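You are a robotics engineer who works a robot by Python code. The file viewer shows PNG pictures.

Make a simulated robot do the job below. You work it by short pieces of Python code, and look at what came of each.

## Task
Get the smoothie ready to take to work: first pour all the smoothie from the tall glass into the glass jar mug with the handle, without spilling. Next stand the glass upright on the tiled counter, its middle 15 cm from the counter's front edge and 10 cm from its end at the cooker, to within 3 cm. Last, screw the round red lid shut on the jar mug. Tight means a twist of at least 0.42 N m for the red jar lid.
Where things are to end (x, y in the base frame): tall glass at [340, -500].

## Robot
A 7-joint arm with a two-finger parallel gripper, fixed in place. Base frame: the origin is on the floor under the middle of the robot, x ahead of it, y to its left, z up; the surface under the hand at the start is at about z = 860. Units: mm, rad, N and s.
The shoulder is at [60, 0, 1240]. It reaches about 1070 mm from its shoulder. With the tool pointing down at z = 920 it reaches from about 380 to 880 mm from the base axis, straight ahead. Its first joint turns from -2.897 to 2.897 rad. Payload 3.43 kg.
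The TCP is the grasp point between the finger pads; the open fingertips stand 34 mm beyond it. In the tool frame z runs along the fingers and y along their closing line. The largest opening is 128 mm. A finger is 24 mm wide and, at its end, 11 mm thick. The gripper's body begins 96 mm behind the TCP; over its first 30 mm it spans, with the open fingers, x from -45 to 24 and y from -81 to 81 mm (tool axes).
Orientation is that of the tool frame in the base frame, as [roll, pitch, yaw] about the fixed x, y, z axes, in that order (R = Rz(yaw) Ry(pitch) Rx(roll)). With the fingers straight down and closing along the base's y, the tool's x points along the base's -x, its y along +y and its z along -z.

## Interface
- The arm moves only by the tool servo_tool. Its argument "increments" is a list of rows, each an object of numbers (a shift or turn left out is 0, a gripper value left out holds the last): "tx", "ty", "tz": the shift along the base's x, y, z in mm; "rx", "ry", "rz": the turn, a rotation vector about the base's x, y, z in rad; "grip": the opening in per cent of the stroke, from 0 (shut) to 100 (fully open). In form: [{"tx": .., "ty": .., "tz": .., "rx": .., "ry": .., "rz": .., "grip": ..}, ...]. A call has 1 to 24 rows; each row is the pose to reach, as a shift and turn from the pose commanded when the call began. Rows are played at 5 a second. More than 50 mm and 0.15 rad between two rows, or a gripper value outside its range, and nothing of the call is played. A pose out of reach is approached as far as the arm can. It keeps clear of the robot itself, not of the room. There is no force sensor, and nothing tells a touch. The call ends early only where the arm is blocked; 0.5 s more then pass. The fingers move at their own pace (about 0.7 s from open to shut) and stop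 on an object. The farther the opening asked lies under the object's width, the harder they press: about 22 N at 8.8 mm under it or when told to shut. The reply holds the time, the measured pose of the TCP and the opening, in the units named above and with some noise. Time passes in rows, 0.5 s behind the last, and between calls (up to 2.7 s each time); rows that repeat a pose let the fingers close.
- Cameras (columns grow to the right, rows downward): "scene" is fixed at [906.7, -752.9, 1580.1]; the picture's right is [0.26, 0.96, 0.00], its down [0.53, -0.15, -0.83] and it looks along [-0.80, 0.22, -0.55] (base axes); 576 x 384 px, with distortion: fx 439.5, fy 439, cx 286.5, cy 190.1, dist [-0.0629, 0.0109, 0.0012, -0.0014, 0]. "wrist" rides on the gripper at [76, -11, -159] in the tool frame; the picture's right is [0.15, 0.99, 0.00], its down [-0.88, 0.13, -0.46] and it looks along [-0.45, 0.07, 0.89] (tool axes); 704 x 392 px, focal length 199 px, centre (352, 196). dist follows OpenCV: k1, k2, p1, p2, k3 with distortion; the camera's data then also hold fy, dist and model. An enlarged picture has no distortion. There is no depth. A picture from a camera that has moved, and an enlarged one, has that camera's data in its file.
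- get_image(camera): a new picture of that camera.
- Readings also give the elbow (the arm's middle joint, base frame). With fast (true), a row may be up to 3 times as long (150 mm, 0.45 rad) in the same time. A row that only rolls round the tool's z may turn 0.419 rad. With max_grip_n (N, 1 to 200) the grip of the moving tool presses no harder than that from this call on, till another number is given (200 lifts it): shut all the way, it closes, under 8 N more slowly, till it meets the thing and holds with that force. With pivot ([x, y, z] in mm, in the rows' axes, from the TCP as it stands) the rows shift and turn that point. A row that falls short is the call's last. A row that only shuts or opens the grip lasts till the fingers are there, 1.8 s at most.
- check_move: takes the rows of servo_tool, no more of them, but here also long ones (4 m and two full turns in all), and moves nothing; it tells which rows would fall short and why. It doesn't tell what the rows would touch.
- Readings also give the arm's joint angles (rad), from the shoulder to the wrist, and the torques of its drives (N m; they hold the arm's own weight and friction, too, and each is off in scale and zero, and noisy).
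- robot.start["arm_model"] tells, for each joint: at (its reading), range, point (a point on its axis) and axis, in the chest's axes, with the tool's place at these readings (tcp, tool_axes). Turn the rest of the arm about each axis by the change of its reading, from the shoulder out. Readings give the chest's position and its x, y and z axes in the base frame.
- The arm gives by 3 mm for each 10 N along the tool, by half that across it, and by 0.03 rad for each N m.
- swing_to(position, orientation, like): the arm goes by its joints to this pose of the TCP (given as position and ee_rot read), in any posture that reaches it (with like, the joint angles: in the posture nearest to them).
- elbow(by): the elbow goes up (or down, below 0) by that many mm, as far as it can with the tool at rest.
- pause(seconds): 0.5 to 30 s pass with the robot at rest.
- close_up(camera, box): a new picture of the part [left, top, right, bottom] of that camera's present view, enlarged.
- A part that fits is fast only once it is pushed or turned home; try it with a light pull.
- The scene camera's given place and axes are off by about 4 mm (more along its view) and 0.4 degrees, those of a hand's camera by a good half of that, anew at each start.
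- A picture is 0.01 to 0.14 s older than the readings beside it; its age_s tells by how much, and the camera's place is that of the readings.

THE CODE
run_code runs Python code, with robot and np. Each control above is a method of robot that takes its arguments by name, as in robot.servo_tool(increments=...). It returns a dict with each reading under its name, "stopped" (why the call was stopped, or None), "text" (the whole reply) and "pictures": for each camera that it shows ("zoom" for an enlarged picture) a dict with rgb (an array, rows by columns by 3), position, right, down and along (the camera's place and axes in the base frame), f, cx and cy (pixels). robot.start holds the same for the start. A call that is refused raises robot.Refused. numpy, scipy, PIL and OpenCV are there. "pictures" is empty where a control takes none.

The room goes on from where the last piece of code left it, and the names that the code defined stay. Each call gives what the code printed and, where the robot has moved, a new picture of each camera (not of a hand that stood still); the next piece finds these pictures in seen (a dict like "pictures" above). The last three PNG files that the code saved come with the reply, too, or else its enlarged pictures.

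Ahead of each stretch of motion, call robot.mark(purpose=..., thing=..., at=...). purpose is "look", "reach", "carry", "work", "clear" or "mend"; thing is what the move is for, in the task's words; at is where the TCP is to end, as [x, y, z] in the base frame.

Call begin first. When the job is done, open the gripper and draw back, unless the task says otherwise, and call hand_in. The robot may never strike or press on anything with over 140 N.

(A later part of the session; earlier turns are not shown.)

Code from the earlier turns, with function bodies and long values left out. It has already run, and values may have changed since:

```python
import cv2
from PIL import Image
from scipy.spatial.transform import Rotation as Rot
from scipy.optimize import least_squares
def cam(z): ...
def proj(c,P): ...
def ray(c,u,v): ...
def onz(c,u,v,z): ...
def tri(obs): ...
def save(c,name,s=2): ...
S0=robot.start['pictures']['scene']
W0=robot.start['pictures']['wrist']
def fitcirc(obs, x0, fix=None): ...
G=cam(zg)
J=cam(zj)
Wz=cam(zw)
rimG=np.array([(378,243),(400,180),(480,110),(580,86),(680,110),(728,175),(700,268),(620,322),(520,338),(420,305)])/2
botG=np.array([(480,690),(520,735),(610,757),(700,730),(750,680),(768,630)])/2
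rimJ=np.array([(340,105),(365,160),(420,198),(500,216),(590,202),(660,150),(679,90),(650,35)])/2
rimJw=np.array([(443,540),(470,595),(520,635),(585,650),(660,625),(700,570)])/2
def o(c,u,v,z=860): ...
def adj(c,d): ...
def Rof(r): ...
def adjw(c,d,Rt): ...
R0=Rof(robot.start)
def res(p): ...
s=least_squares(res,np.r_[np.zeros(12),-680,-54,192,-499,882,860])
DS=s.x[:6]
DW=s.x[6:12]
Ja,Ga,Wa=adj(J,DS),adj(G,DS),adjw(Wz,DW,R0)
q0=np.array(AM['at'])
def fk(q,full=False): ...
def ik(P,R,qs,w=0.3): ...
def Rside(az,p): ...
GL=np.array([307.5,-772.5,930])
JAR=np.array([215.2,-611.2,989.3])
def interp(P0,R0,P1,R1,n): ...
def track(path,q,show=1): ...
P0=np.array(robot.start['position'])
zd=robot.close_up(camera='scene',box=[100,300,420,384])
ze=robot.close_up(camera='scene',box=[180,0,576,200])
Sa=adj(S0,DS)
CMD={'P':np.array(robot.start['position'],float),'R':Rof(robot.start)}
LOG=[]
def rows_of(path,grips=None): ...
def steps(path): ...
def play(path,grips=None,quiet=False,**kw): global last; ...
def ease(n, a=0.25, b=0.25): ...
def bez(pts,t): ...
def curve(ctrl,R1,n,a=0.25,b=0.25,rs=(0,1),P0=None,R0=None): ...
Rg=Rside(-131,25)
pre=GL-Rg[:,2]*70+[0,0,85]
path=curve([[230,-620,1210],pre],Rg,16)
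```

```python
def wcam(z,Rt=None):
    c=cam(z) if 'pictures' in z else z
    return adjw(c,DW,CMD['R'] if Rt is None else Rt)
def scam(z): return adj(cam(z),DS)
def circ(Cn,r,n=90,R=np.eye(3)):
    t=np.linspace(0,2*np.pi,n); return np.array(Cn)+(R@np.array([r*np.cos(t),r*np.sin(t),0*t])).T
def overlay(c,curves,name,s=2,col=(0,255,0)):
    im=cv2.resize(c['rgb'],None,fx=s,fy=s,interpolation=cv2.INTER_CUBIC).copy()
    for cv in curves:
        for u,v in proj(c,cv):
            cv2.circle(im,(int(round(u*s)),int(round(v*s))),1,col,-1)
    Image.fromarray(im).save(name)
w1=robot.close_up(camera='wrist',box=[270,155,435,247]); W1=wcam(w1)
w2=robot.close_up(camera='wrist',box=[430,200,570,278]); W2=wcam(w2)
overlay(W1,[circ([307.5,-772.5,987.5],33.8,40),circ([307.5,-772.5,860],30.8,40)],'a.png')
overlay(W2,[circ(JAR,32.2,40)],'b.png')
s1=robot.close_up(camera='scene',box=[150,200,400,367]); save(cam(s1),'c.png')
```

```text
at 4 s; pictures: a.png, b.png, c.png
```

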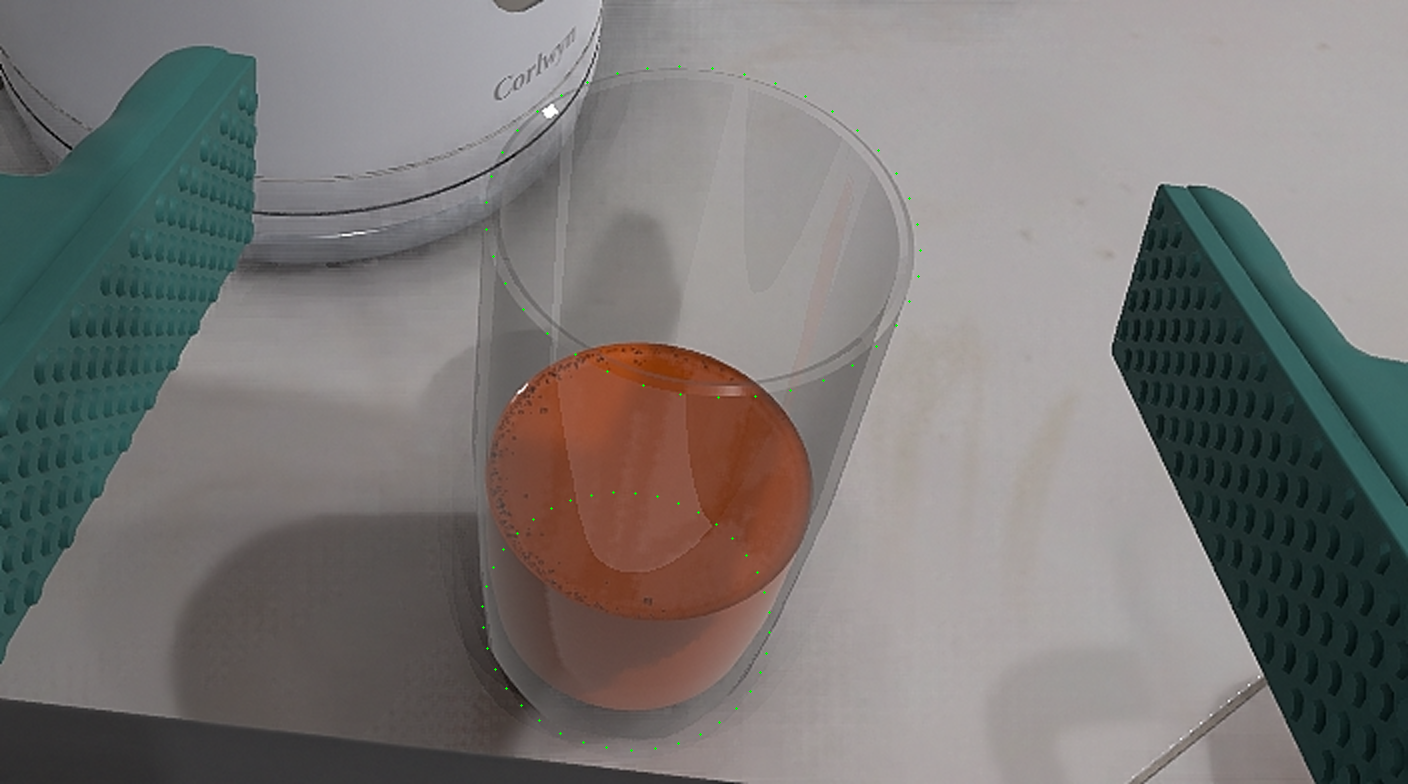

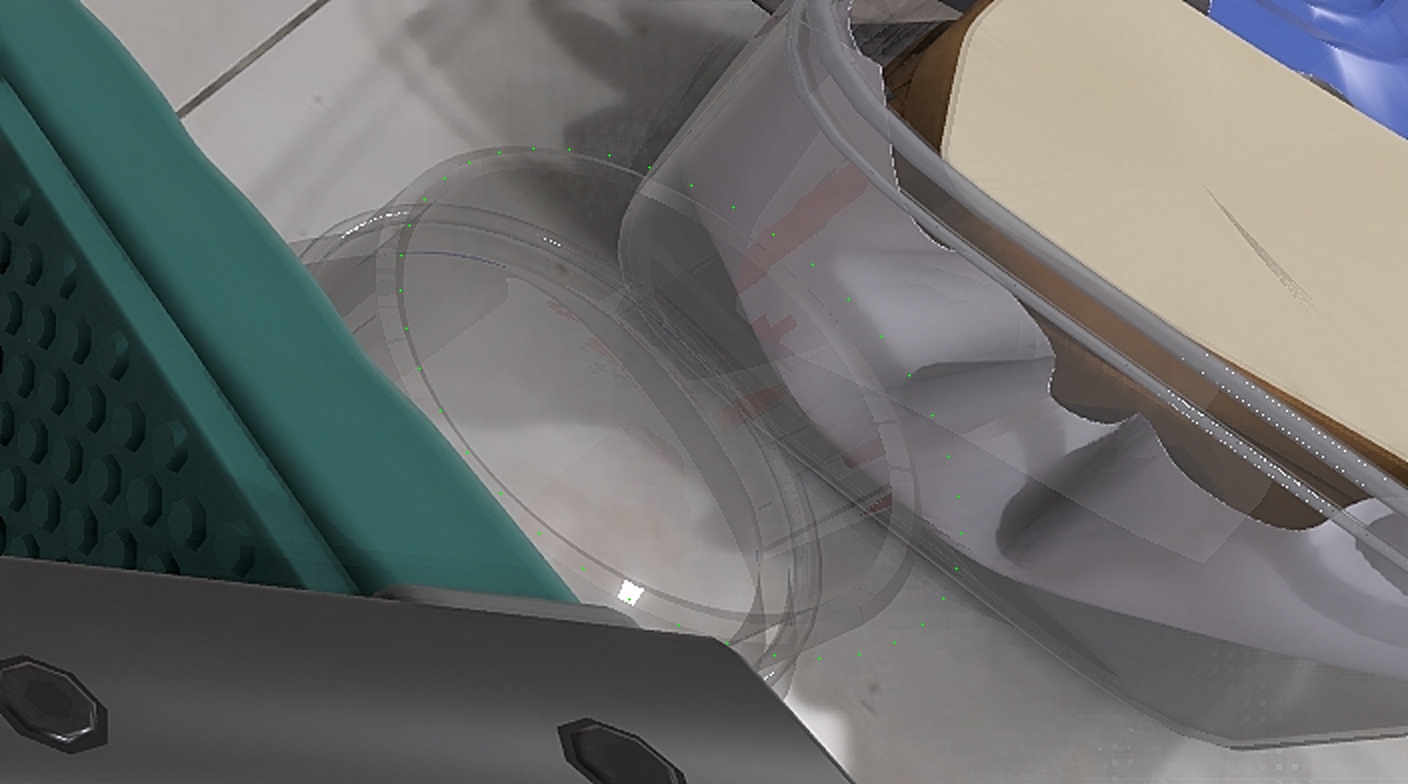

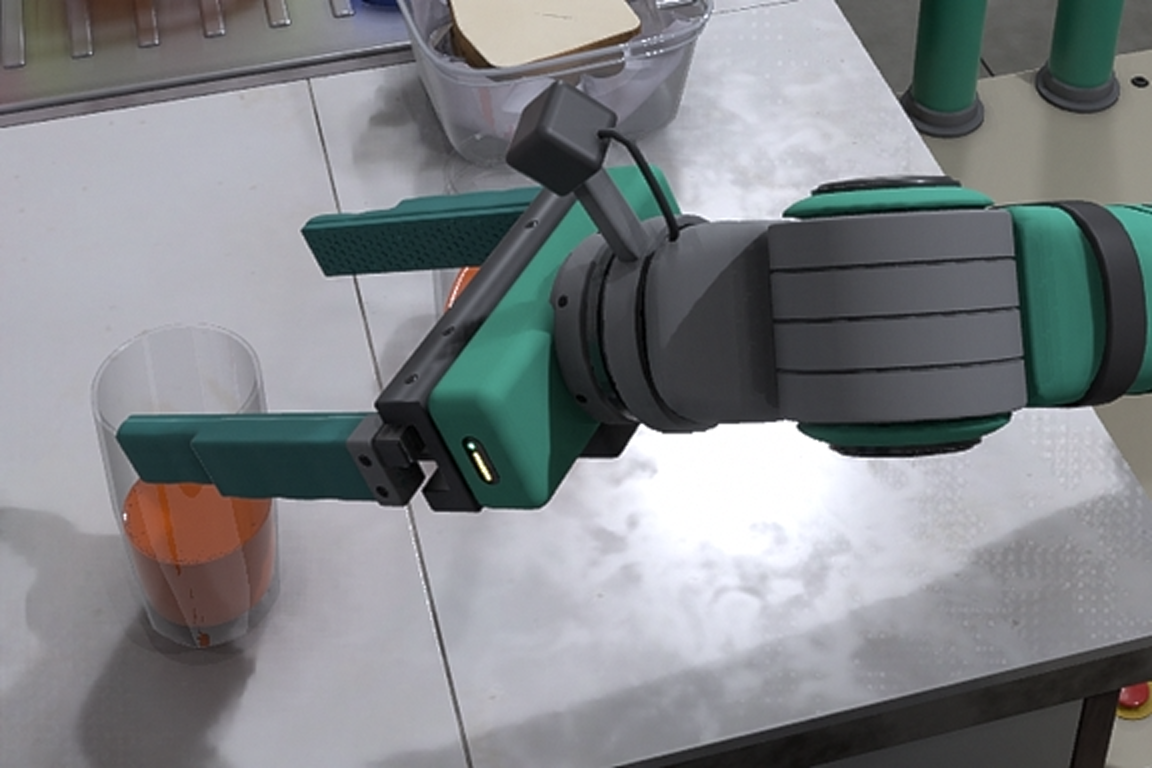

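```python
rimJ2=np.array([(377,270),(400,195),(450,158),(520,146),(600,160),(680,192),(830,310),(890,410),(917,520),(895,600),(840,635),(410,400),(385,330)])/2
print(fitcirc([(Ja,rimJ),(Wa,rimJw),(W2,rimJ2)],[215,-611,989,32]))
print(fitcirc([(Ja,rimJ),(W2,rimJ2)],[215,-611,989,32]))
rimG2=np.array([(486,210),(520,125),(600,77),(680,68),(800,97),(880,160),(914,245),(880,335),(800,383),(720,394),(520,300)])/2
print(fitcirc([(Ga,rimG),(W1,rimG2)],[307,-772,987,33]))
GL=np.array([307.3,-772.8,925.])
path=curve([GL-Rg[:,2]*45+[0,0,10],GL],Rg,8,0.3,0.45)
print(steps(path))
robot.mark(purpose='reach',thing='tall glass',at=GL.tolist())
r=play(path,[85]*6+[80,76])
```

```text
(array([ 216.4, -612.4,  988.6,   31.6]), np.float64(1.4))
(array([ 227.8, -614.5,  998.3,   30.5]), np.float64(1.41))
(array([ 308.4, -772.3,  988.4,   33.4]), np.float64(0.42))
(np.float64(27.609456799776083), 5.551115123125785e-17)
t 7.1 pos [308.3, -772.9, 924.9] err [ 1.  -0.1 -0.1] rot err [ 4.4 -1.8  0.1] open 97.5
  q [0.553, 0.993, 1.026, 1.051, 1.368, 1.021, 1.131] tau [0.74, 33.53, -9.3, 8.55, -0.89, -0.79, -0.02] elbow [363.0, -226.9, 1019.6]
at 7 s; pictures: scene, wrist
```

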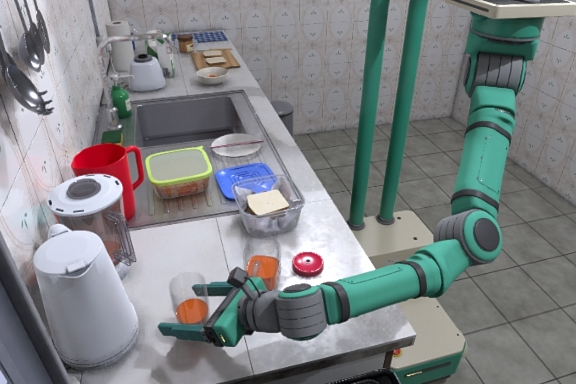

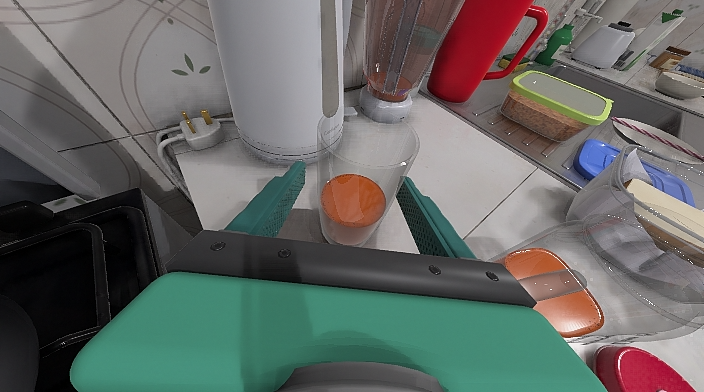

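```python
w3=robot.close_up(camera='wrist',box=[230,105,500,255]); W3=wcam(w3)
w4=robot.close_up(camera='wrist',box=[480,205,704,345]); W4=wcam(w4)
overlay(W3,[circ([307.8,-772.5,987.8],33.6,40),circ([307.8,-772.5,860],30.8,40)],'a.png')
overlay(W4,[circ(JAR,32.2,40)],'b.png')
s2=robot.close_up(camera='scene',box=[215,218,320,288]); S2=scam(s2)
overlay(S2,[circ(JAR,32.2,40)],'c.png')
Rw3=Rof(r)
```

```text
at 7 s; pictures: a.png, b.png, c.png
```

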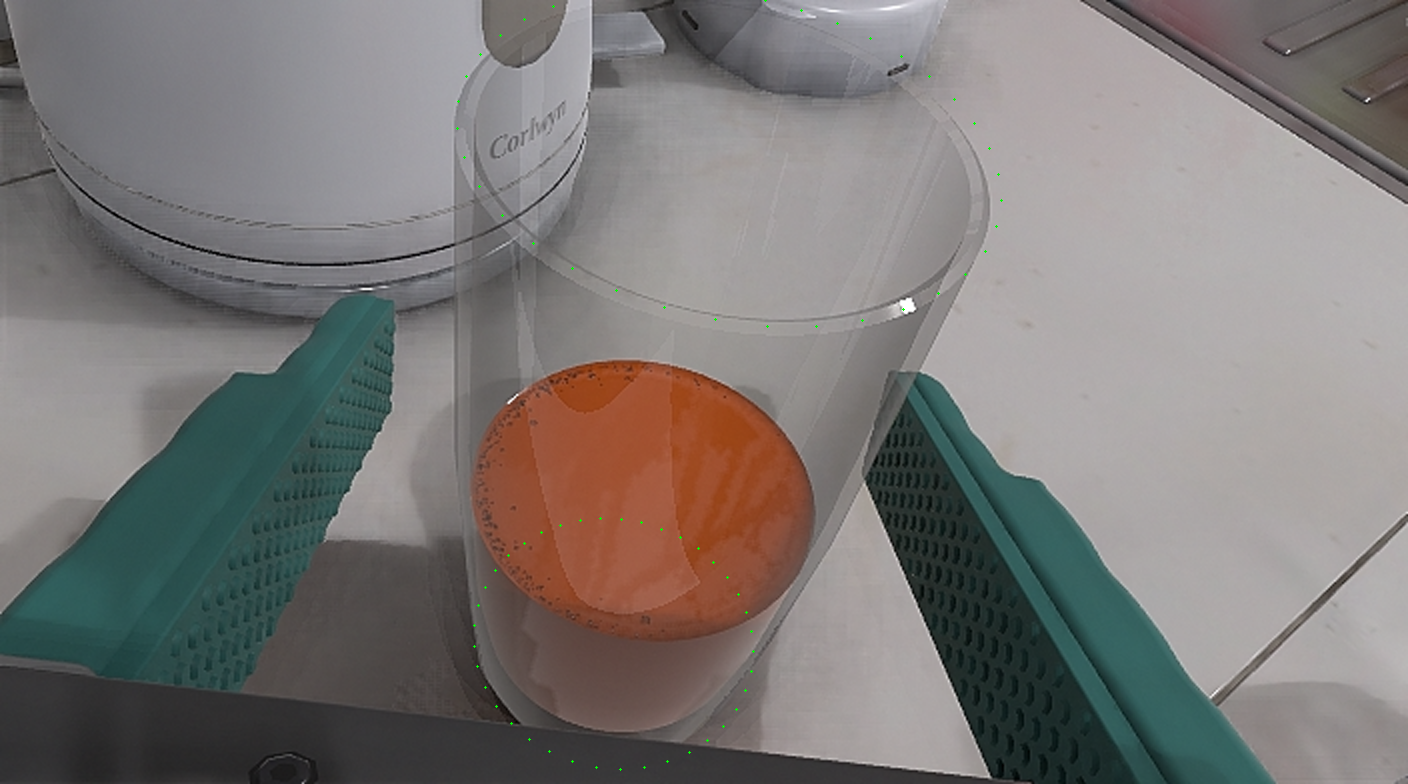

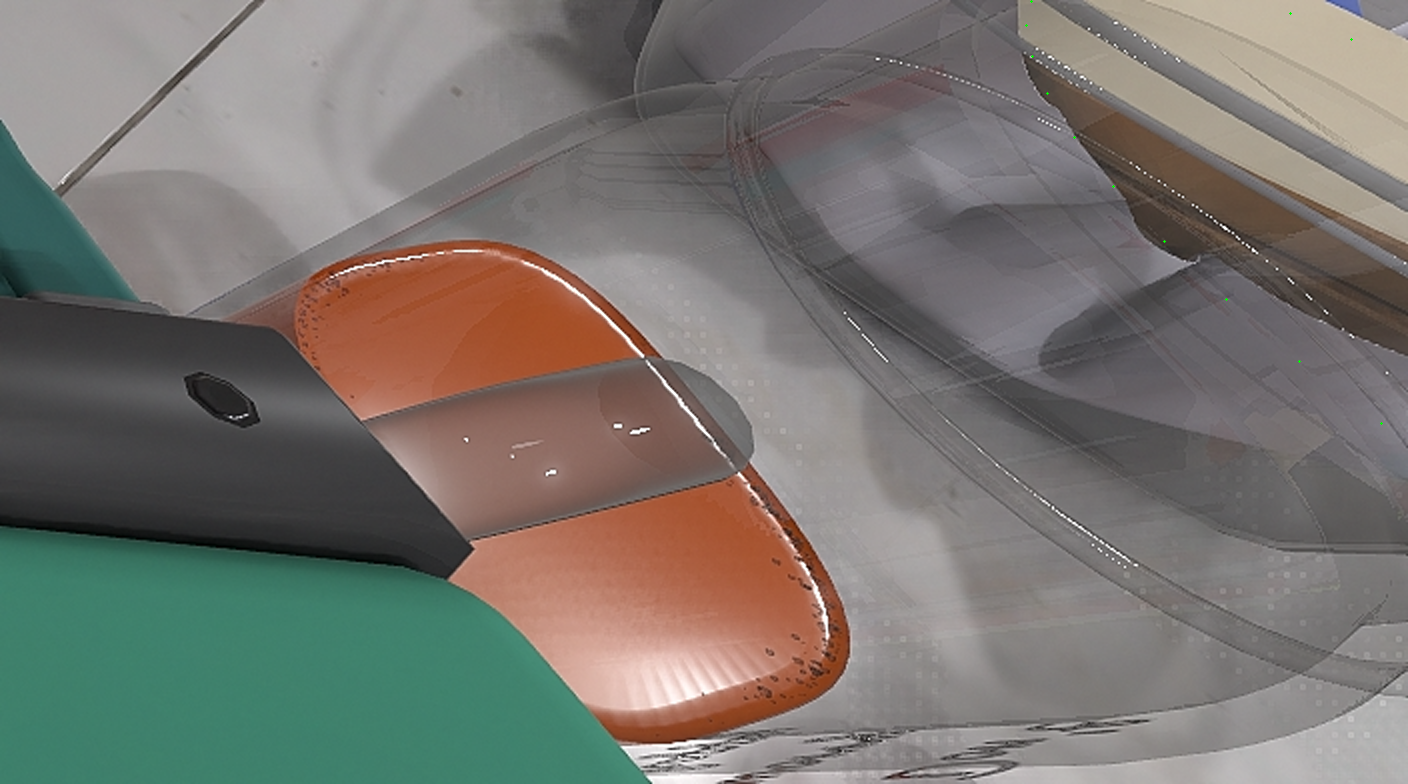

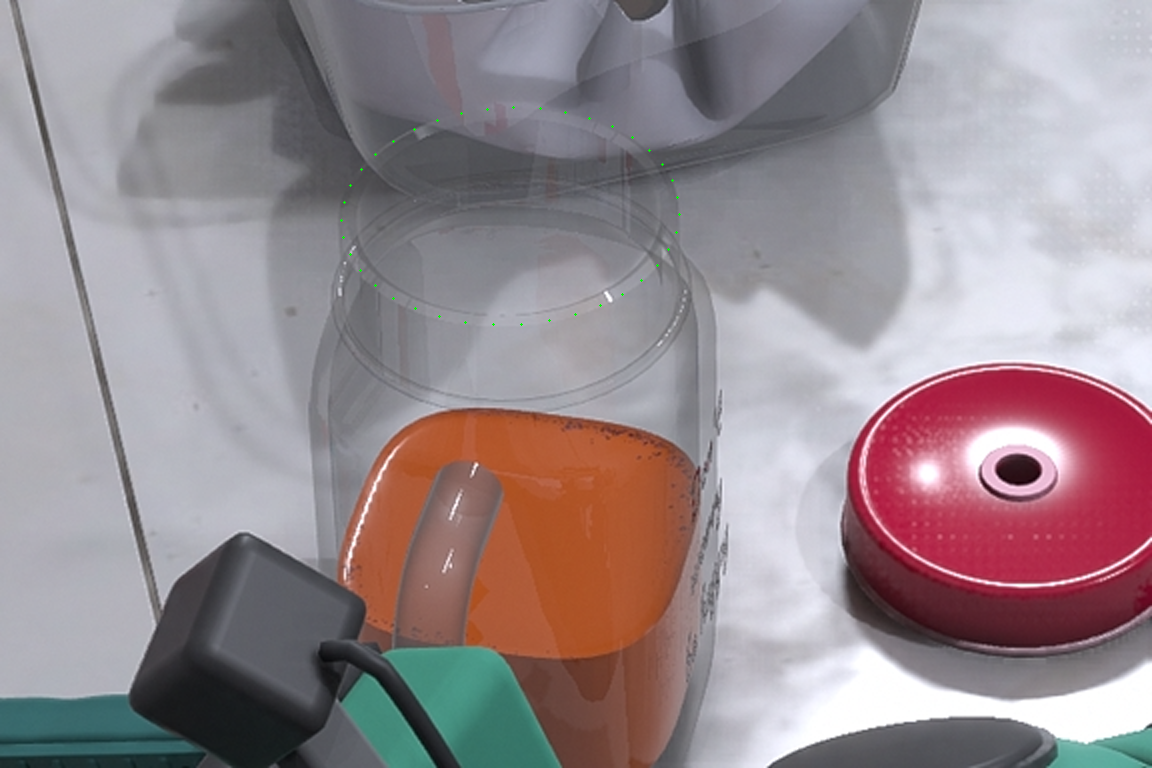

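```python
rimG3=np.array([(455,130),(470,78),(475,190),(540,252),(640,307),(770,334),(880,323),(950,285),(990,200),(970,135),(920,85)])/2
rimJ4=np.array([(952,2),(1000,90),(1075,190),(1240,350)])/2
Rw1=Rof(LOG[0])
def cres(c,pts,Cn,r):
    return [np.hypot(*(onz(c,u,v,Cn[2])[:2]-Cn[:2]))-r for u,v in pts]
def res2(p):
    r=list(res(p[:18])); ds=p[:6];dw=p[6:12];g=p[18:22];j=p[22:26];n=p[26:].reshape(-1,6)
    c1=adj(adjw(cam(w1),dw,Rw1),n[0]);c2=adj(adjw(cam(w2),dw,Rw1),n[0]);c3=adj(adjw(cam(w3),dw,Rw3),n[1])
    r+=list(np.array(cres(adj(G,ds),rimG,g,g[3])+cres(c1,rimG2,g,g[3])+cres(c3,rimG3,g,g[3]))/0.7)
    r+=list(np.array(cres(adj(J,ds),rimJ,j,j[3])+cres(adjw(Wz,dw,R0),rimJw,j,j[3])+cres(c2,rimJ2,j,j[3]))/0.7)
    r+=cres(adj(G,ds),botG,[g[0],g[1],p[17]],30.8)
    r+=list((n/[.5,.5,.5,.002,.002,.002]).ravel())
    return np.array(r)
s2_=least_squares(res2,np.r_[s.x,307.8,-772.5,988,33.6,215,-611,989,32,np.zeros(12)])
x=s2_.x;print(x[:3],x[3:6]*57.3,x[6:9],x[9:12]*57.3,x[12:18],x[18:22],x[22:26],x[26:]);print(s2_.fun)
robot.mark(purpose='reach',thing='tall glass',at=GL.tolist())
r=play([(CMD['P'],CMD['R'])],[0],max_grip_n=200)
```

```text
[ 3.08 -1.16 -0.48] [ 0.24 -0.25 -0.24] [-0.17 -0.83 -2.36] [ 0.07 -0.11  0.14] [-681.81  -50.53  196.77 -500.33  878.6   858.62] [ 307.2  -773.59  986.18   33.84] [ 216.75 -612.32  989.43   31.86] [ 0.17  0.22  0.28  0.    0.   -0.   -0.13 -0.05 -0.13  0.   -0.   -0.  ]
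[-0.82 -0.66  0.13 -0.02  0.64  0.3  -0.15 -0.13  0.25  0.6   0.46 -0.74
 -1.11 -0.42  0.91 -0.05 -0.35  0.05  0.35  0.77 -0.29 -0.12  0.69 -0.72
 -0.68 -0.08 -0.41 -1.18  0.32 -0.48  0.6  -0.69  0.39 -1.05 -0.07  0.08
 -0.29 -0.37  0.79  0.62 -0.56 -1.22 -0.31  0.13  0.34 -0.18 -0.12  0.01
  0.23  0.25  0.06 -0.05 -0.66  0.63  0.38  0.4  -0.63 -0.09  0.34  0.51
  0.   -0.07  0.61 -0.09  1.4  -0.39 -0.4   0.57  0.71 -0.54  0.3   1.96
  0.04 -1.2   0.18  1.09 -0.51 -0.67 -0.33  0.02  0.01  0.03 -0.23  0.04
  0.29 -1.06 -0.81  0.03 -0.23  0.16 -0.46  1.27  0.53  0.18  0.07 -0.77
 -1.16  0.34  0.44  0.56  0.73  0.46 -0.07 -0.25 -0.1  -0.26  0.09 -0.03
 -0.04]
t 8.1 pos [306.5, -775.3, 927.1] err [-0.8 -2.5  2.1] rot err [ 1.  -1.1 -0.2] open 64.1
  q [0.553, 0.993, 1.025, 1.052, 1.367, 1.021, 1.133] tau [-0.01, 32.91, -7.68, 6.64, 0.01, -0.91, -0.14] elbow [363.0, -226.9, 1019.6]
at 8 s; pictures: scene, wrist
```

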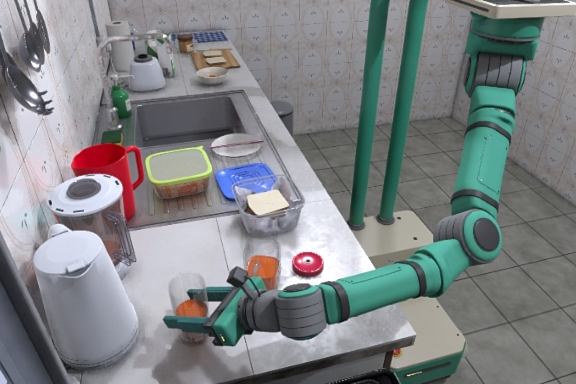

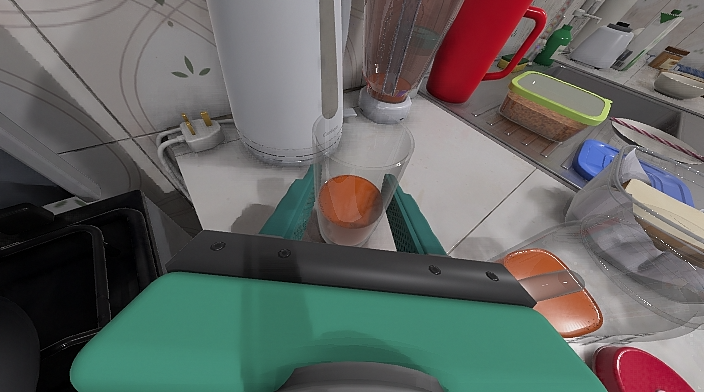

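```python
DS=x[:6];DW=x[6:12]
JAR=np.array([216.3,-612.0,989.3]);LID=np.array([196.4,-500,878.6])
Pg,Rg=CMD['P'].copy(),CMD['R'].copy()
def boxpts(xr,yr,zr,st=6):
    g=np.array(np.meshgrid(*[np.linspace(a,b,max(2,int((b-a)/st)+1)) for a,b in (xr,yr,zr)])).reshape(3,-1).T
    m=np.zeros(len(g),bool)
    for i,(a,b) in enumerate((xr,yr,zr)): m|=(g[:,i]==a)|(g[:,i]==b)
    return g[m]
def handpts(op):
    h=op/2
    return {'fingers':np.vstack([boxpts((-12,12),(h,h+11),(0,34)),boxpts((-12,12),(-h-11,-h),(0,34)),boxpts((-13,13),(h,h+17),(-96,0)),boxpts((-13,13),(-h-17,-h),(-96,0))]),
     'body':np.vstack([boxpts((-45,24),(-78,78),(-126,-96)),boxpts((-50,35),(-80,80),(-175,-126)),boxpts((-50,50),(-50,50),(-300,-175),12)]),
     'cam':boxpts((55,105),(-35,15),(-195,-150))}
GT=Rg.T@np.array([0,0,1.])  # glass axis in tool frame
glassw=np.vstack([circ([0,0,z-925],31+2.7*(z-860)/127,36) for z in np.linspace(860,987,20)])
glasst=glassw@Rg
HD=np.radians(-27)
def segd(P,a,b):
    t=np.clip((P-a)@(b-a)/((b-a)@(b-a)),0,1);return np.linalg.norm(P-a-t[:,None]*(b-a),axis=1)
def jard(P):
    Q=(P-[JAR[0],JAR[1],0])@Rot.from_euler('z',HD).as_matrix()
    a=np.abs(Q[:,:2])-20; d2=np.linalg.norm(np.maximum(a,0),axis=1)+np.minimum(a.max(1),0)-18
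    def ext(d,h): return np.hypot(np.maximum(d,0),np.maximum(h,0))+np.minimum(np.maximum(d,h),0)
    d=np.minimum(ext(d2,Q[:,2]-966),ext(np.hypot(Q[:,0],Q[:,1])-32.5,Q[:,2]-989.5))
    d=np.minimum(d,segd(Q,np.array([36,0,954.]),np.array([67,0,952.]))-7.5)
    return np.minimum(d,segd(Q,np.array([67,0,952.]),np.array([67,0,890.]))-7.5)
def clear(path,op=64,held=None):
    hp=handpts(op)
    if held is not None: hp['held']=held
    for P,R in path:
        print(P.round(),{k:(round(jard(v@R.T+P).min()),round((v@R.T+P)[:,2].min()-860)) for k,v in hp.items()})
AZ=-135
hh=np.array([np.cos(np.radians(AZ)),np.sin(np.radians(AZ)),0]); dd=np.cross(hh,[0,0,1]); Rp=Rside(AZ,25)
LIPt=Rp.T@(dd*33.6+[0,0,62.])
def pourpose(th,back=None,up=None):
    if back is None: back=np.interp(th,[55,66,90,125],[13,11,9,5])
    if up is None: up=np.interp(th,[55,65,72,80,90,125],[37,24,18,14,11,11])
    R=Rot.from_rotvec(hh*np.radians(th)).as_matrix()@Rp
    return (JAR-dd*back+[0,0,up]-R@LIPt,R)
P55,R55=pourpose(55)
carry=curve([Pg+[0,0,75],P55-dd*50+[0,0,5],P55],R55,17,0.3,0.35,rs=(0.3,1))
print(dd,steps(carry));clear(carry,held=glasst)
pp=[pourpose(t) for t in (60,65,70,75,80,90,100,110,120,130)]
clear(pp,held=glasst)
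q=track(carry+pp,np.array(last['joint angles']),3)
print(robot.check_move(increments=rows_of(carry[1::2]+pp))['text'])
```

```text
[-0.71  0.71  0.  ] (np.float64(14.3119800235434), 0.11979693560709395)
[ 307. -773.  926.] {'fingers': (53, 41), 'body': (27, 66), 'cam': (126, 180), 'held': (94, 1)}
[ 307. -773.  931.] {'fingers': (53, 45), 'body': (28, 70), 'cam': (129, 184), 'held': (94, 6)}
[ 307. -772.  938.] {'fingers': (53, 52), 'body': (29, 77), 'cam': (133, 191), 'held': (93, 13)}
[ 307. -771.  947.] {'fingers': (53, 62), 'body': (31, 87), 'cam': (140, 201), 'held': (92, 22)}
[ 307. -767.  960.] {'fingers': (54, 74), 'body': (35, 99), 'cam': (149, 213), 'held': (89, 35)}
[ 307. -761.  973.] {'fingers': (56, 87), 'body': (41, 112), 'cam': (158, 226), 'held': (84, 48)}
[ 307. -753.  985.] {'fingers': (53, 94), 'body': (45, 115), 'cam': (157, 235), 'held': (79, 56)}
[ 306. -744.  995.] {'fingers': (49, 100), 'body': (50, 115), 'cam': (152, 241), 'held': (73, 64)}
[ 304. -732. 1003.] {'fingers': (44, 105), 'body': (55, 115), 'cam': (146, 243), 'held': (66, 72)}
[ 301. -720. 1010.] {'fingers': (38, 108), 'body': (51, 113), 'cam': (141, 243), 'held': (59, 78)}
[ 297. -707. 1015.] {'fingers': (32, 110), 'body': (48, 110), 'cam': (135, 239), 'held': (52, 84)}
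[ 292. -695. 1018.] {'fingers': (26, 111), 'body': (45, 106), 'cam': (129, 233), 'held': (44, 88)}
[ 287. -686. 1019.] {'fingers': (22, 110), 'body': (44, 102), 'cam': (124, 226), 'held': (37, 91)}
[ 282. -679. 1019.] {'fingers': (16, 110), 'body': (44, 99), 'cam': (120, 220), 'held': (29, 93)}
[ 278. -674. 1019.] {'fingers': (12, 109), 'body': (45, 96), 'cam': (118, 215), 'held': (24, 95)}
[ 276. -672. 1018.] {'fingers': (9, 109), 'body': (45, 95), 'cam': (116, 212), 'held': (21, 95)}
[ 275. -671. 1018.] {'fingers': (8, 109), 'body': (45, 94), 'cam': (115, 211), 'held': (20, 96)}
[ 275. -670. 1018.] {'fingers': (10, 108), 'body': (41, 90), 'cam': (110, 202), 'held': (17, 99)}
[ 274. -670. 1018.] {'fingers': (12, 108), 'body': (38, 87), 'cam': (104, 192), 'held': (13, 102)}
[ 273. -669. 1019.] {'fingers': (13, 109), 'body': (37, 86), 'cam': (100, 184), 'held': (12, 108)}
[ 272. -668. 1022.] {'fingers': (15, 112), 'body': (35, 87), 'cam': (98, 177), 'held': (11, 116)}
[ 271. -666. 1026.] {'fingers': (17, 115), 'body': (35, 88), 'cam': (95, 171), 'held': (10, 124)}
[ 267. -662. 1034.] {'fingers': (19, 125), 'body': (34, 94), 'cam': (92, 159), 'held': (11, 140)}
[ 261. -657. 1044.] {'fingers': (20, 127), 'body': (34, 87), 'cam': (90, 139), 'held': (11, 140)}
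[ 254. -650. 1053.] {'fingers': (22, 129), 'body': (34, 82), 'cam': (85, 118), 'held': (11, 140)}
[ 246. -642. 1060.] {'fingers': (24, 132), 'body': (35, 71), 'cam': (81, 99), 'held': (11, 140)}
[ 238. -634. 1066.] {'fingers': (27, 135), 'body': (36, 57), 'cam': (78, 80), 'held': (11, 140)}
[ 307.32 -772.13  937.69] [0.54 1.   1.03 1.08 1.37 1.02 1.1 ] 0.0 elbow [ 366. -224. 1022.] wr [ 457. -600. 1044.]
[ 307.21 -761.41  972.68] [0.5  1.02 1.04 1.17 1.39 1.03 1.02] 0.0 elbow [ 379. -213. 1030.] wr [ 456. -590. 1079.]
[ 303.93 -732.28 1003.46] [0.37 0.96 1.08 1.45 1.56 0.93 1.13] 0.0 elbow [ 390. -165. 1006.] wr [ 431. -539. 1101.]
[ 292.08 -695.15 1017.64] [0.24 0.87 1.14 1.68 1.72 0.84 1.31] 0.0 elbow [ 385. -117.  971.] wr [ 401. -483. 1097.]
[ 278.29 -674.2  1018.65] [0.17 0.8  1.18 1.8  1.81 0.78 1.45] 0.0 elbow [372. -91. 946.] wr [ 379. -453. 1083.]
[ 274.7 -670.4 1017.9] [0.14 0.76 1.21 1.82 1.84 0.73 1.57] 0.0 elbow [363. -82. 935.] wr [ 371. -445. 1071.]
[ 272.04 -667.74 1022.21] [0.11 0.71 1.24 1.84 1.83 0.61 1.85] 0.0 elbow [349. -70. 919.] wr [ 360. -434. 1050.]
[ 260.9  -656.6  1044.16] [0.07 0.64 1.26 1.87 1.65 0.48 2.46] 0.0 elbow [326. -57. 897.] wr [ 348. -422. 1026.]
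[ 238.15 -633.85 1065.89] [0.03 0.58 1.3  1.96 1.57 0.43 3.  ] 34.1 elbow [306. -45. 881.] wr [ 320. -403. 1028.]
every row is in reach
at 8 s; pictures: scene, wrist
```

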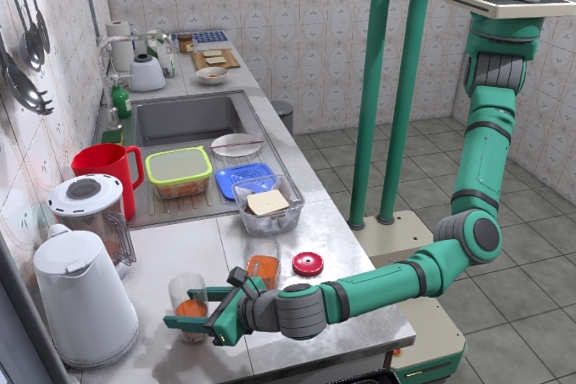

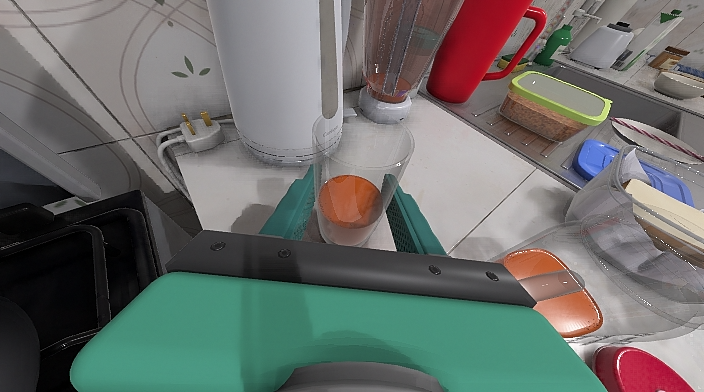

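```python
def setaz(a):
    global AZ,hh,dd,Rp,LIPt
    AZ=a;hh=np.array([np.cos(np.radians(AZ)),np.sin(np.radians(AZ)),0]); dd=np.cross(hh,[0,0,1]); Rp=Rside(AZ,25)
    LIPt=Rp.T@(dd*33.6+[0,0,62.])
for a in (-128,-122,-116,-110):
    setaz(a);print(a)
    P55,R55=pourpose(55)
    carry=curve([Pg+[0,0,75],P55-dd*50+[0,0,5],P55],R55,17,0.3,0.35,rs=(0.3,1))
    pp=[pourpose(t) for t in range(60,135,5)]
    q=track(carry,np.array(last['joint angles']),30); q=track(pp,q,3)
    hp=handpts(64);hp['held']=glasst
    print({k:round(min(jard(v@R.T+P).min() for P,R in carry+pp)) for k,v in hp.items()})
```

```text
-128
[ 281.75 -663.14 1018.26] [0.11 0.76 1.25 1.9  2.05 0.72 1.25] 0.0 elbow [365. -71. 935.] wr [ 353. -430. 1079.]
[ 279.67 -661.51 1019.38] [0.06 0.73 1.32 1.92 2.12 0.58 1.47] 0.0 elbow [356. -57. 923.] wr [ 341. -421. 1056.]
[ 274.7  -657.63 1029.87] [0.02 0.74 1.4  1.94 2.16 0.42 1.67] 0.0 elbow [358. -45. 922.] wr [ 332. -413. 1039.]
[ 266.01 -650.84 1044.16] [-0.02  0.78  1.5   1.95  2.19  0.24  1.84] 0.0 elbow [371. -34. 934.] wr [ 324. -407. 1026.]
[ 254.23 -641.63 1056.95] [-0.04  0.85  1.6   1.95  2.27  0.05  1.96] 0.0 elbow [388. -27. 951.] wr [ 319. -403. 1012.]
[ 240.65 -631.02 1065.89] [-0.04  0.9   1.67  1.93  2.39 -0.13  2.07] 0.0 elbow [400. -25. 965.] wr [ 317. -402.  998.]
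{'fingers': 8, 'body': 27, 'cam': 77, 'held': 10}
-122
[ 286.74 -656.01 1018.26] [0.08 0.73 1.27 1.97 2.27 0.73 1.07] 0.0 elbow [356. -63. 924.] wr [ 334. -417. 1079.]
[ 284.5  -654.62 1019.38] [0.04 0.7  1.35 1.98 2.38 0.6  1.24] 0.0 elbow [347. -49. 913.] wr [ 321. -409. 1056.]
[ 279.15 -651.27 1029.87] [-0.    0.69  1.42  2.    2.48  0.46  1.4 ] 0.0 elbow [344. -39. 909.] wr [ 310. -402. 1039.]
[ 269.8  -645.43 1044.16] [-0.03  0.7   1.48  2.    2.59  0.31  1.53] 0.0 elbow [345. -30. 909.] wr [ 302. -397. 1026.]
[ 257.12 -637.51 1056.95] [-0.06  0.71  1.54  2.    2.7   0.17  1.66] 0.0 elbow [348. -23. 911.] wr [ 296. -394. 1012.]
[ 242.5  -628.37 1065.89] [-0.07  0.72  1.59  1.99  2.82  0.02  1.78] 0.0 elbow [351. -18. 914.] wr [ 294. -392.  998.]
{'fingers': 8, 'body': 27, 'cam': 76, 'held': 10}
-116
[ 290.95 -648.41 1018.26] [0.07 0.68 1.28 2.03 2.47 0.78 0.91] 0.0 elbow [341. -58. 910.] wr [ 313. -406. 1079.]
[ 288.58 -647.25 1019.38] [0.03 0.65 1.36 2.04 2.61 0.65 1.07] 0.0 elbow [331. -46. 900.] wr [ 299. -399. 1056.]
[ 282.91 -644.49 1029.87] [-0.01  0.64  1.42  2.05  2.75  0.52  1.2 ] 0.0 elbow [325. -36. 894.] wr [ 288. -394. 1039.]
[ 273.   -639.65 1044.16] [-0.04  0.62  1.47  2.05  2.86  0.4   1.36] 0.0 elbow [319. -29. 888.] wr [ 279. -389. 1026.]
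[ 259.56 -633.1  1056.95] [-0.06  0.58  1.49  2.05  2.86  0.28  1.63] 0.0 elbow [304. -24. 878.] wr [ 273. -387. 1012.]
[ 244.07 -625.54 1065.89] [-0.09  0.58  1.54  2.04  2.86  0.13  1.87] 0.0 elbow [305. -18. 878.] wr [ 271. -385.  998.]
{'fingers': 8, 'body': 27, 'cam': 75, 'held': 10}
-110
[ 294.35 -640.41 1018.26] [0.07 0.64 1.29 2.08 2.66 0.83 0.78] 0.0 elbow [326. -57. 897.] wr [ 291. -397. 1079.]
[ 291.87 -639.51 1019.38] [0.02 0.61 1.37 2.09 2.82 0.72 0.92] 0.0 elbow [315. -45. 887.] wr [ 276. -392. 1056.]
[ 285.94 -637.35 1029.87] [0.03 0.48 1.32 2.1  2.86 0.63 1.25] 0.0 elbow [270. -44. 859.] wr [ 264. -387. 1039.]
[ 275.58 -633.57 1044.16] [0.02 0.41 1.31 2.1  2.86 0.52 1.57] 0.0 elbow [241. -42. 844.] wr [ 255. -384. 1026.]
[ 261.53 -628.46 1056.95] [-0.03  0.39  1.38  2.09  2.86  0.38  1.82] 0.0 elbow [236. -34. 841.] wr [ 249. -382. 1012.]
[ 245.33 -622.57 1065.89] [-0.08  0.42  1.47  2.07  2.86  0.23  2.03] 0.0 elbow [247. -25. 845.] wr [ 247. -381.  998.]
{'fingers': 8, 'body': 27, 'cam': 74, 'held': 10}
at 8 s; pictures: none, as the robot has not moved
```

```python
setaz(-120)
def pourpose(th,back=None,up=None):
    if back is None: back=np.interp(th,[52,66,90,125],[14,11,9,5])
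    if up is None: up=np.interp(th,[52,65,72,80,90,125],[44,26,19,14,11,11])
    R=Rot.from_rotvec(hh*np.radians(th)).as_matrix()@Rp
    return (JAR-dd*back+[0,0,up]-R@LIPt,R)
P52,R52=pourpose(52)
carry=curve([Pg+[0,0,85],P52-dd*50+[0,0,5],P52],R52,18,0.3,0.4,rs=(0.28,1))
hp=handpts(64);hp['held']=glasst
print(steps(carry),{k:round(min(jard(v@R.T+P).min() for P,R in carry)) for k,v in hp.items()})
print(robot.check_move(increments=rows_of(carry[2::3]+[pourpose(t) for t in range(60,135,5)]))['text'])
robot.mark(purpose='carry',thing='tall glass',at=P52.tolist())
r=play(carry)
def heldcurves(P,R): return [circ([0,0,62],33.6,40)@Rg@R.T+P,circ([0,0,-65],31,40)@Rg@R.T+P]
def look_pour():
    global Wp,Sp
    w=robot.close_up(camera='wrist',box=[250,60,520,260]); Wp=wcam(w)
    overlay(Wp,heldcurves(CMD['P'],CMD['R'])+[circ(JAR,32,40)],'a.png')
    s_=robot.close_up(camera='scene',box=[200,205,350,305]); Sp=scam(s_)
    overlay(Sp,heldcurves(CMD['P'],CMD['R'])+[circ(JAR,32,40)],'b.png')
look_pour()
```

```text
(np.float64(15.490035371342938), 0.10995615354212203) {'fingers': 9, 'body': 27, 'cam': 121, 'held': 24}
every row is in reach
t 12.3 pos [287.9, -655.0, 1022.0] err [-0.75 -1.23  0.39] rot err [ 1.1  1.1 -2.9] open 64.1
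  q [0.082, 0.752, 1.276, 1.979, 2.3, 0.756, 0.958] tau [1.28, 21.9, -11.2, 9.95, 0.15, -2.21, -0.09] elbow [360.4, -64.7, 931.2]
at 13 s; pictures: scene, wrist, a.png, b.png
```

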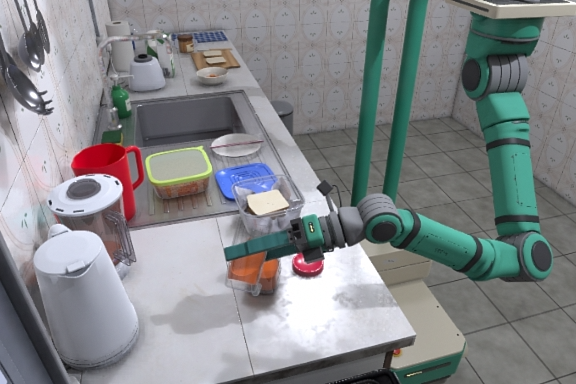

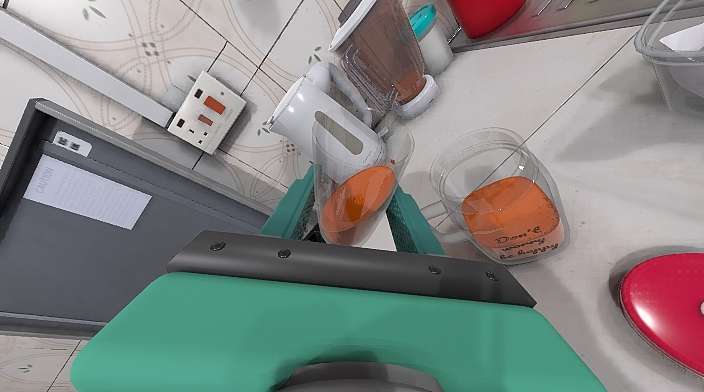

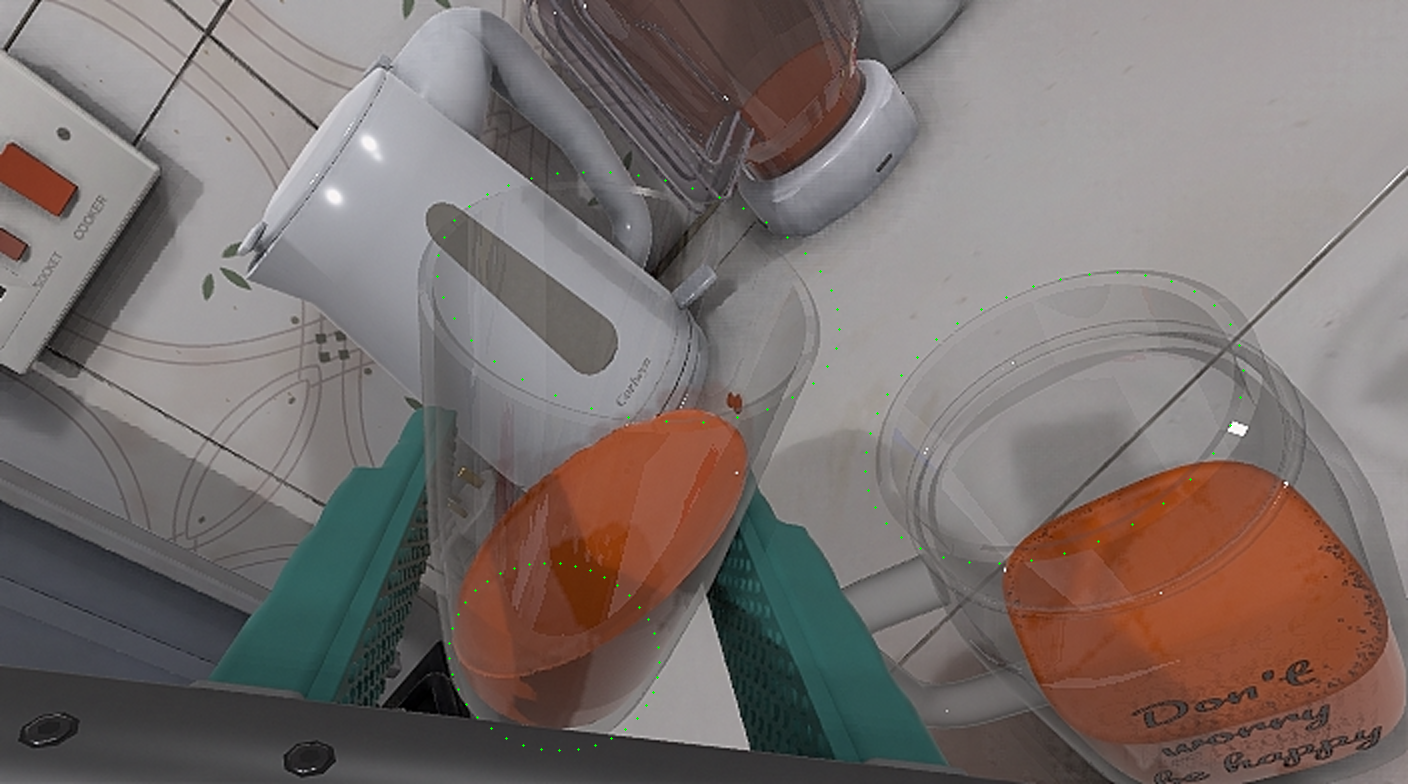

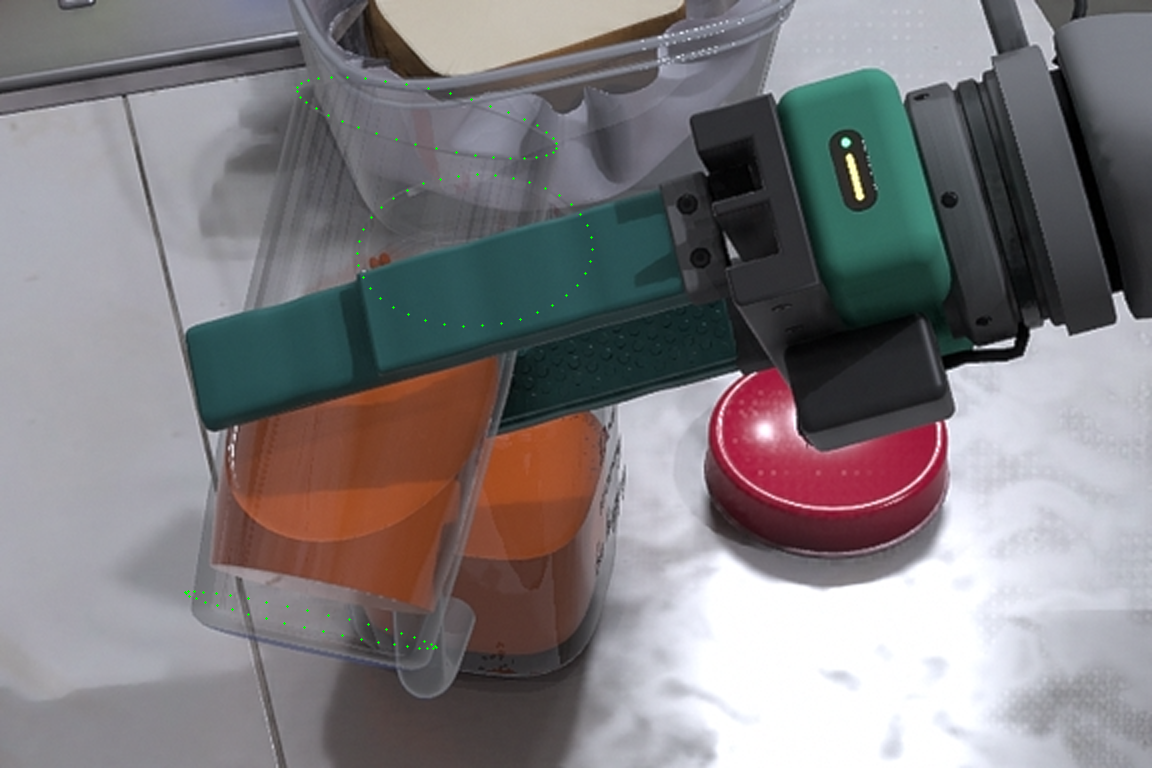

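```python
Pd,e=tri([(Wp,735/2,402/2),(Sp,380/2,261/2)]);print('drop',Pd,e)
l=Rg@CMD['R'].T@(Pd-CMD['P']);print('in glass frame',l,np.hypot(l[0],l[1]))
rimJ5=np.array([(877,470),(895,385),(960,322),(1040,283),(1125,270),(1200,287),(1248,330),(1262,380),(905,535)])/2
print('jar',fitcirc([(Wp,rimJ5)],[216,-612,989,32],989.3), fitcirc([(Wp,rimJ5),(adj(J,DS),rimJ)],[216,-612,989,32]))
# glass rim in the glass frame
def togl(c):
    M=Rg@CMD['R'].T;c=dict(c);c['position']=M@(c['position']-CMD['P'])
    for k in ('right','down','along'): c[k]=M@c[k]
    return c
rimG5=np.array([(419,285),(440,228),(500,193),(580,181),(660,191),(760,235),(805,280),(820,330),(795,390),(750,415),(620,420),(500,378),(440,335)])/2
print('glass rim',fitcirc([(togl(Wp),rimG5)],[0,0,62,33.6],60.5),fitcirc([(togl(Wp),rimG5)],[0,0,62,33.6],62))
w=robot.close_up(camera='wrist',box=[330,115,450,200]);save(cam(w),'a.png')
```

```text
drop [ 249.29 -643.71 1018.36] [0.013519113057993009, 0.013519113057712005]
in glass frame [-27.3    9.21  28.83] 28.81101989311397
jar (array([ 215.2, -610.9,  989. ,   32.1]), np.float64(0.59)) (array([ 214.7, -611.9,  988.1,   32.4]), np.float64(0.55))
glass rim (array([ 2.2, -1.1, 62. , 33.2]), np.float64(0.54)) (array([ 3.8,  0.4, -8.4, 32.6]), np.float64(0.53))
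at 13 s; pictures: a.png
```

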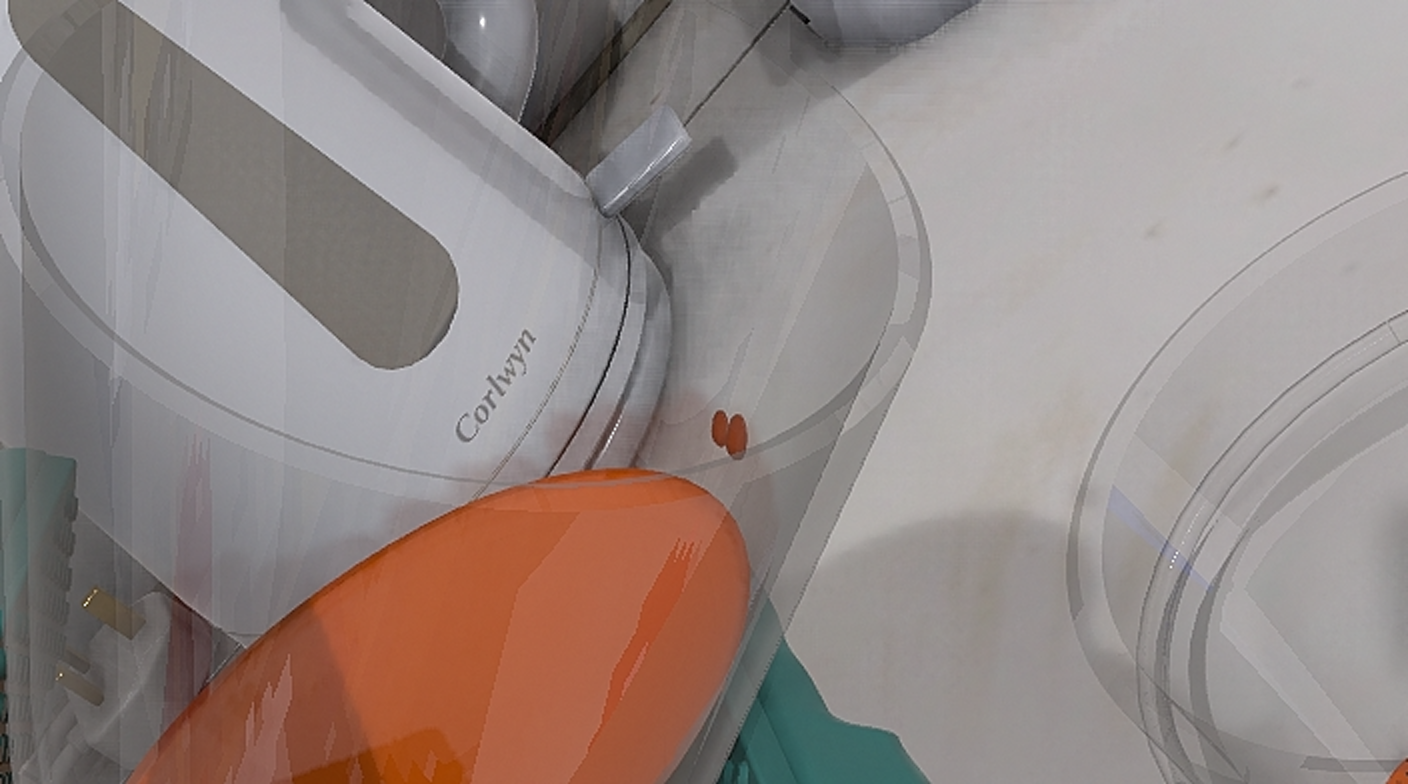

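```python
JAR=np.array([215.4,-611.5,989.0])
GC=Rg.T@np.array([2.0,-1.0,60.5])   # rim centre in tool frame
LIPt=GC+Rp.T@(dd*33.4)
th1=[54,57.5,61,63.5]+list(np.linspace(65,87,20))
p1=[pourpose(t) for t in th1]
th2=[88.5,90.5,93,96,99.5,103.5,107.5,111.5,115.5,119,122,124,125]
p2=[pourpose(t) for t in th2]
print(steps(p1),{k:round(min(jard(v@R.T+P).min() for P,R in p1+p2)) for k,v in hp.items()})
robot.mark(purpose='work',thing='smoothie from the tall glass into the jar mug',at=p2[-1][0].tolist())
r1=play(p1)
if not r1['stopped']: r2=play(p2)
save(r1['pictures']['wrist'],'c.png')
w=robot.close_up(camera='wrist',box=[280,70,580,260]);save(cam(w),'a.png')
s_=robot.close_up(camera='scene',box=[190,195,355,305]);save(cam(s_),'b.png')
```

```text
(np.float64(4.095229248144656), 0.06108652381980177) {'fingers': 6, 'body': 37, 'cam': 76, 'held': 8}
t 18.1 pos [276.5, -648.7, 1030.4] err [-0.37 -1.07  1.47] rot err [-2.1 -1.3  3.2] open 64.0
  q [-0.007, 0.648, 1.412, 2.018, 2.576, 0.471, 1.382] tau [0.76, 18.5, -9.18, 10.14, 0.28, -2.15, -0.08] elbow [331.7, -38.8, 895.9]
t 21.4 pos [247.9, -631.7, 1063.2] err [ 1.04 -1.4   2.91] rot err [-2.7 -4.3 -0.1] open 64.0
  q [-0.073, 0.639, 1.532, 2.005, 2.525, 0.122, 2.068] tau [0.23, 15.99, -8.45, 10.73, 0.18, -2.09, -0.04] elbow [323.3, -18.1, 888.2]
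Traceback (most recent call last):
  File "code17", line 13, in <module>
    save(r1['pictures']['wrist'],'c.png')
         ~~~~~~~~~~~~~~^^^^^^^^^
KeyError: 'wrist'
at 22 s; pictures: scene, wrist
```

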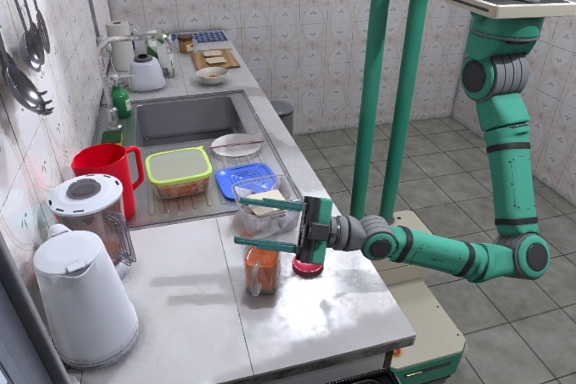

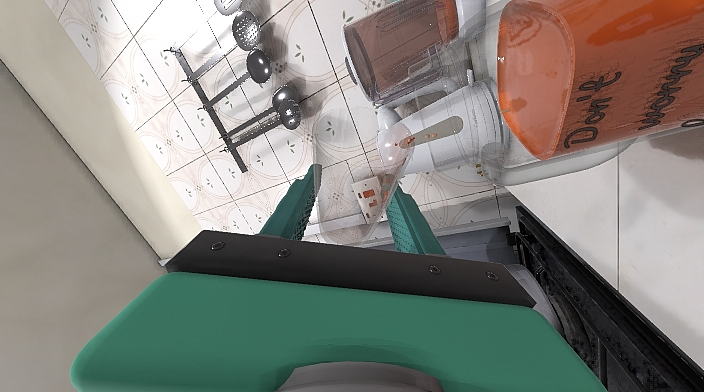

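```python
w=robot.close_up(camera='wrist',box=[290,60,560,250]);save(cam(w),'a.png')
s_=robot.close_up(camera='scene',box=[190,195,355,315]);save(cam(s_),'b.png')
w=robot.close_up(camera='wrist',box=[350,100,480,200]);save(cam(w),'c.png')
```

```text
at 26 s; pictures: a.png, b.png, c.png
```

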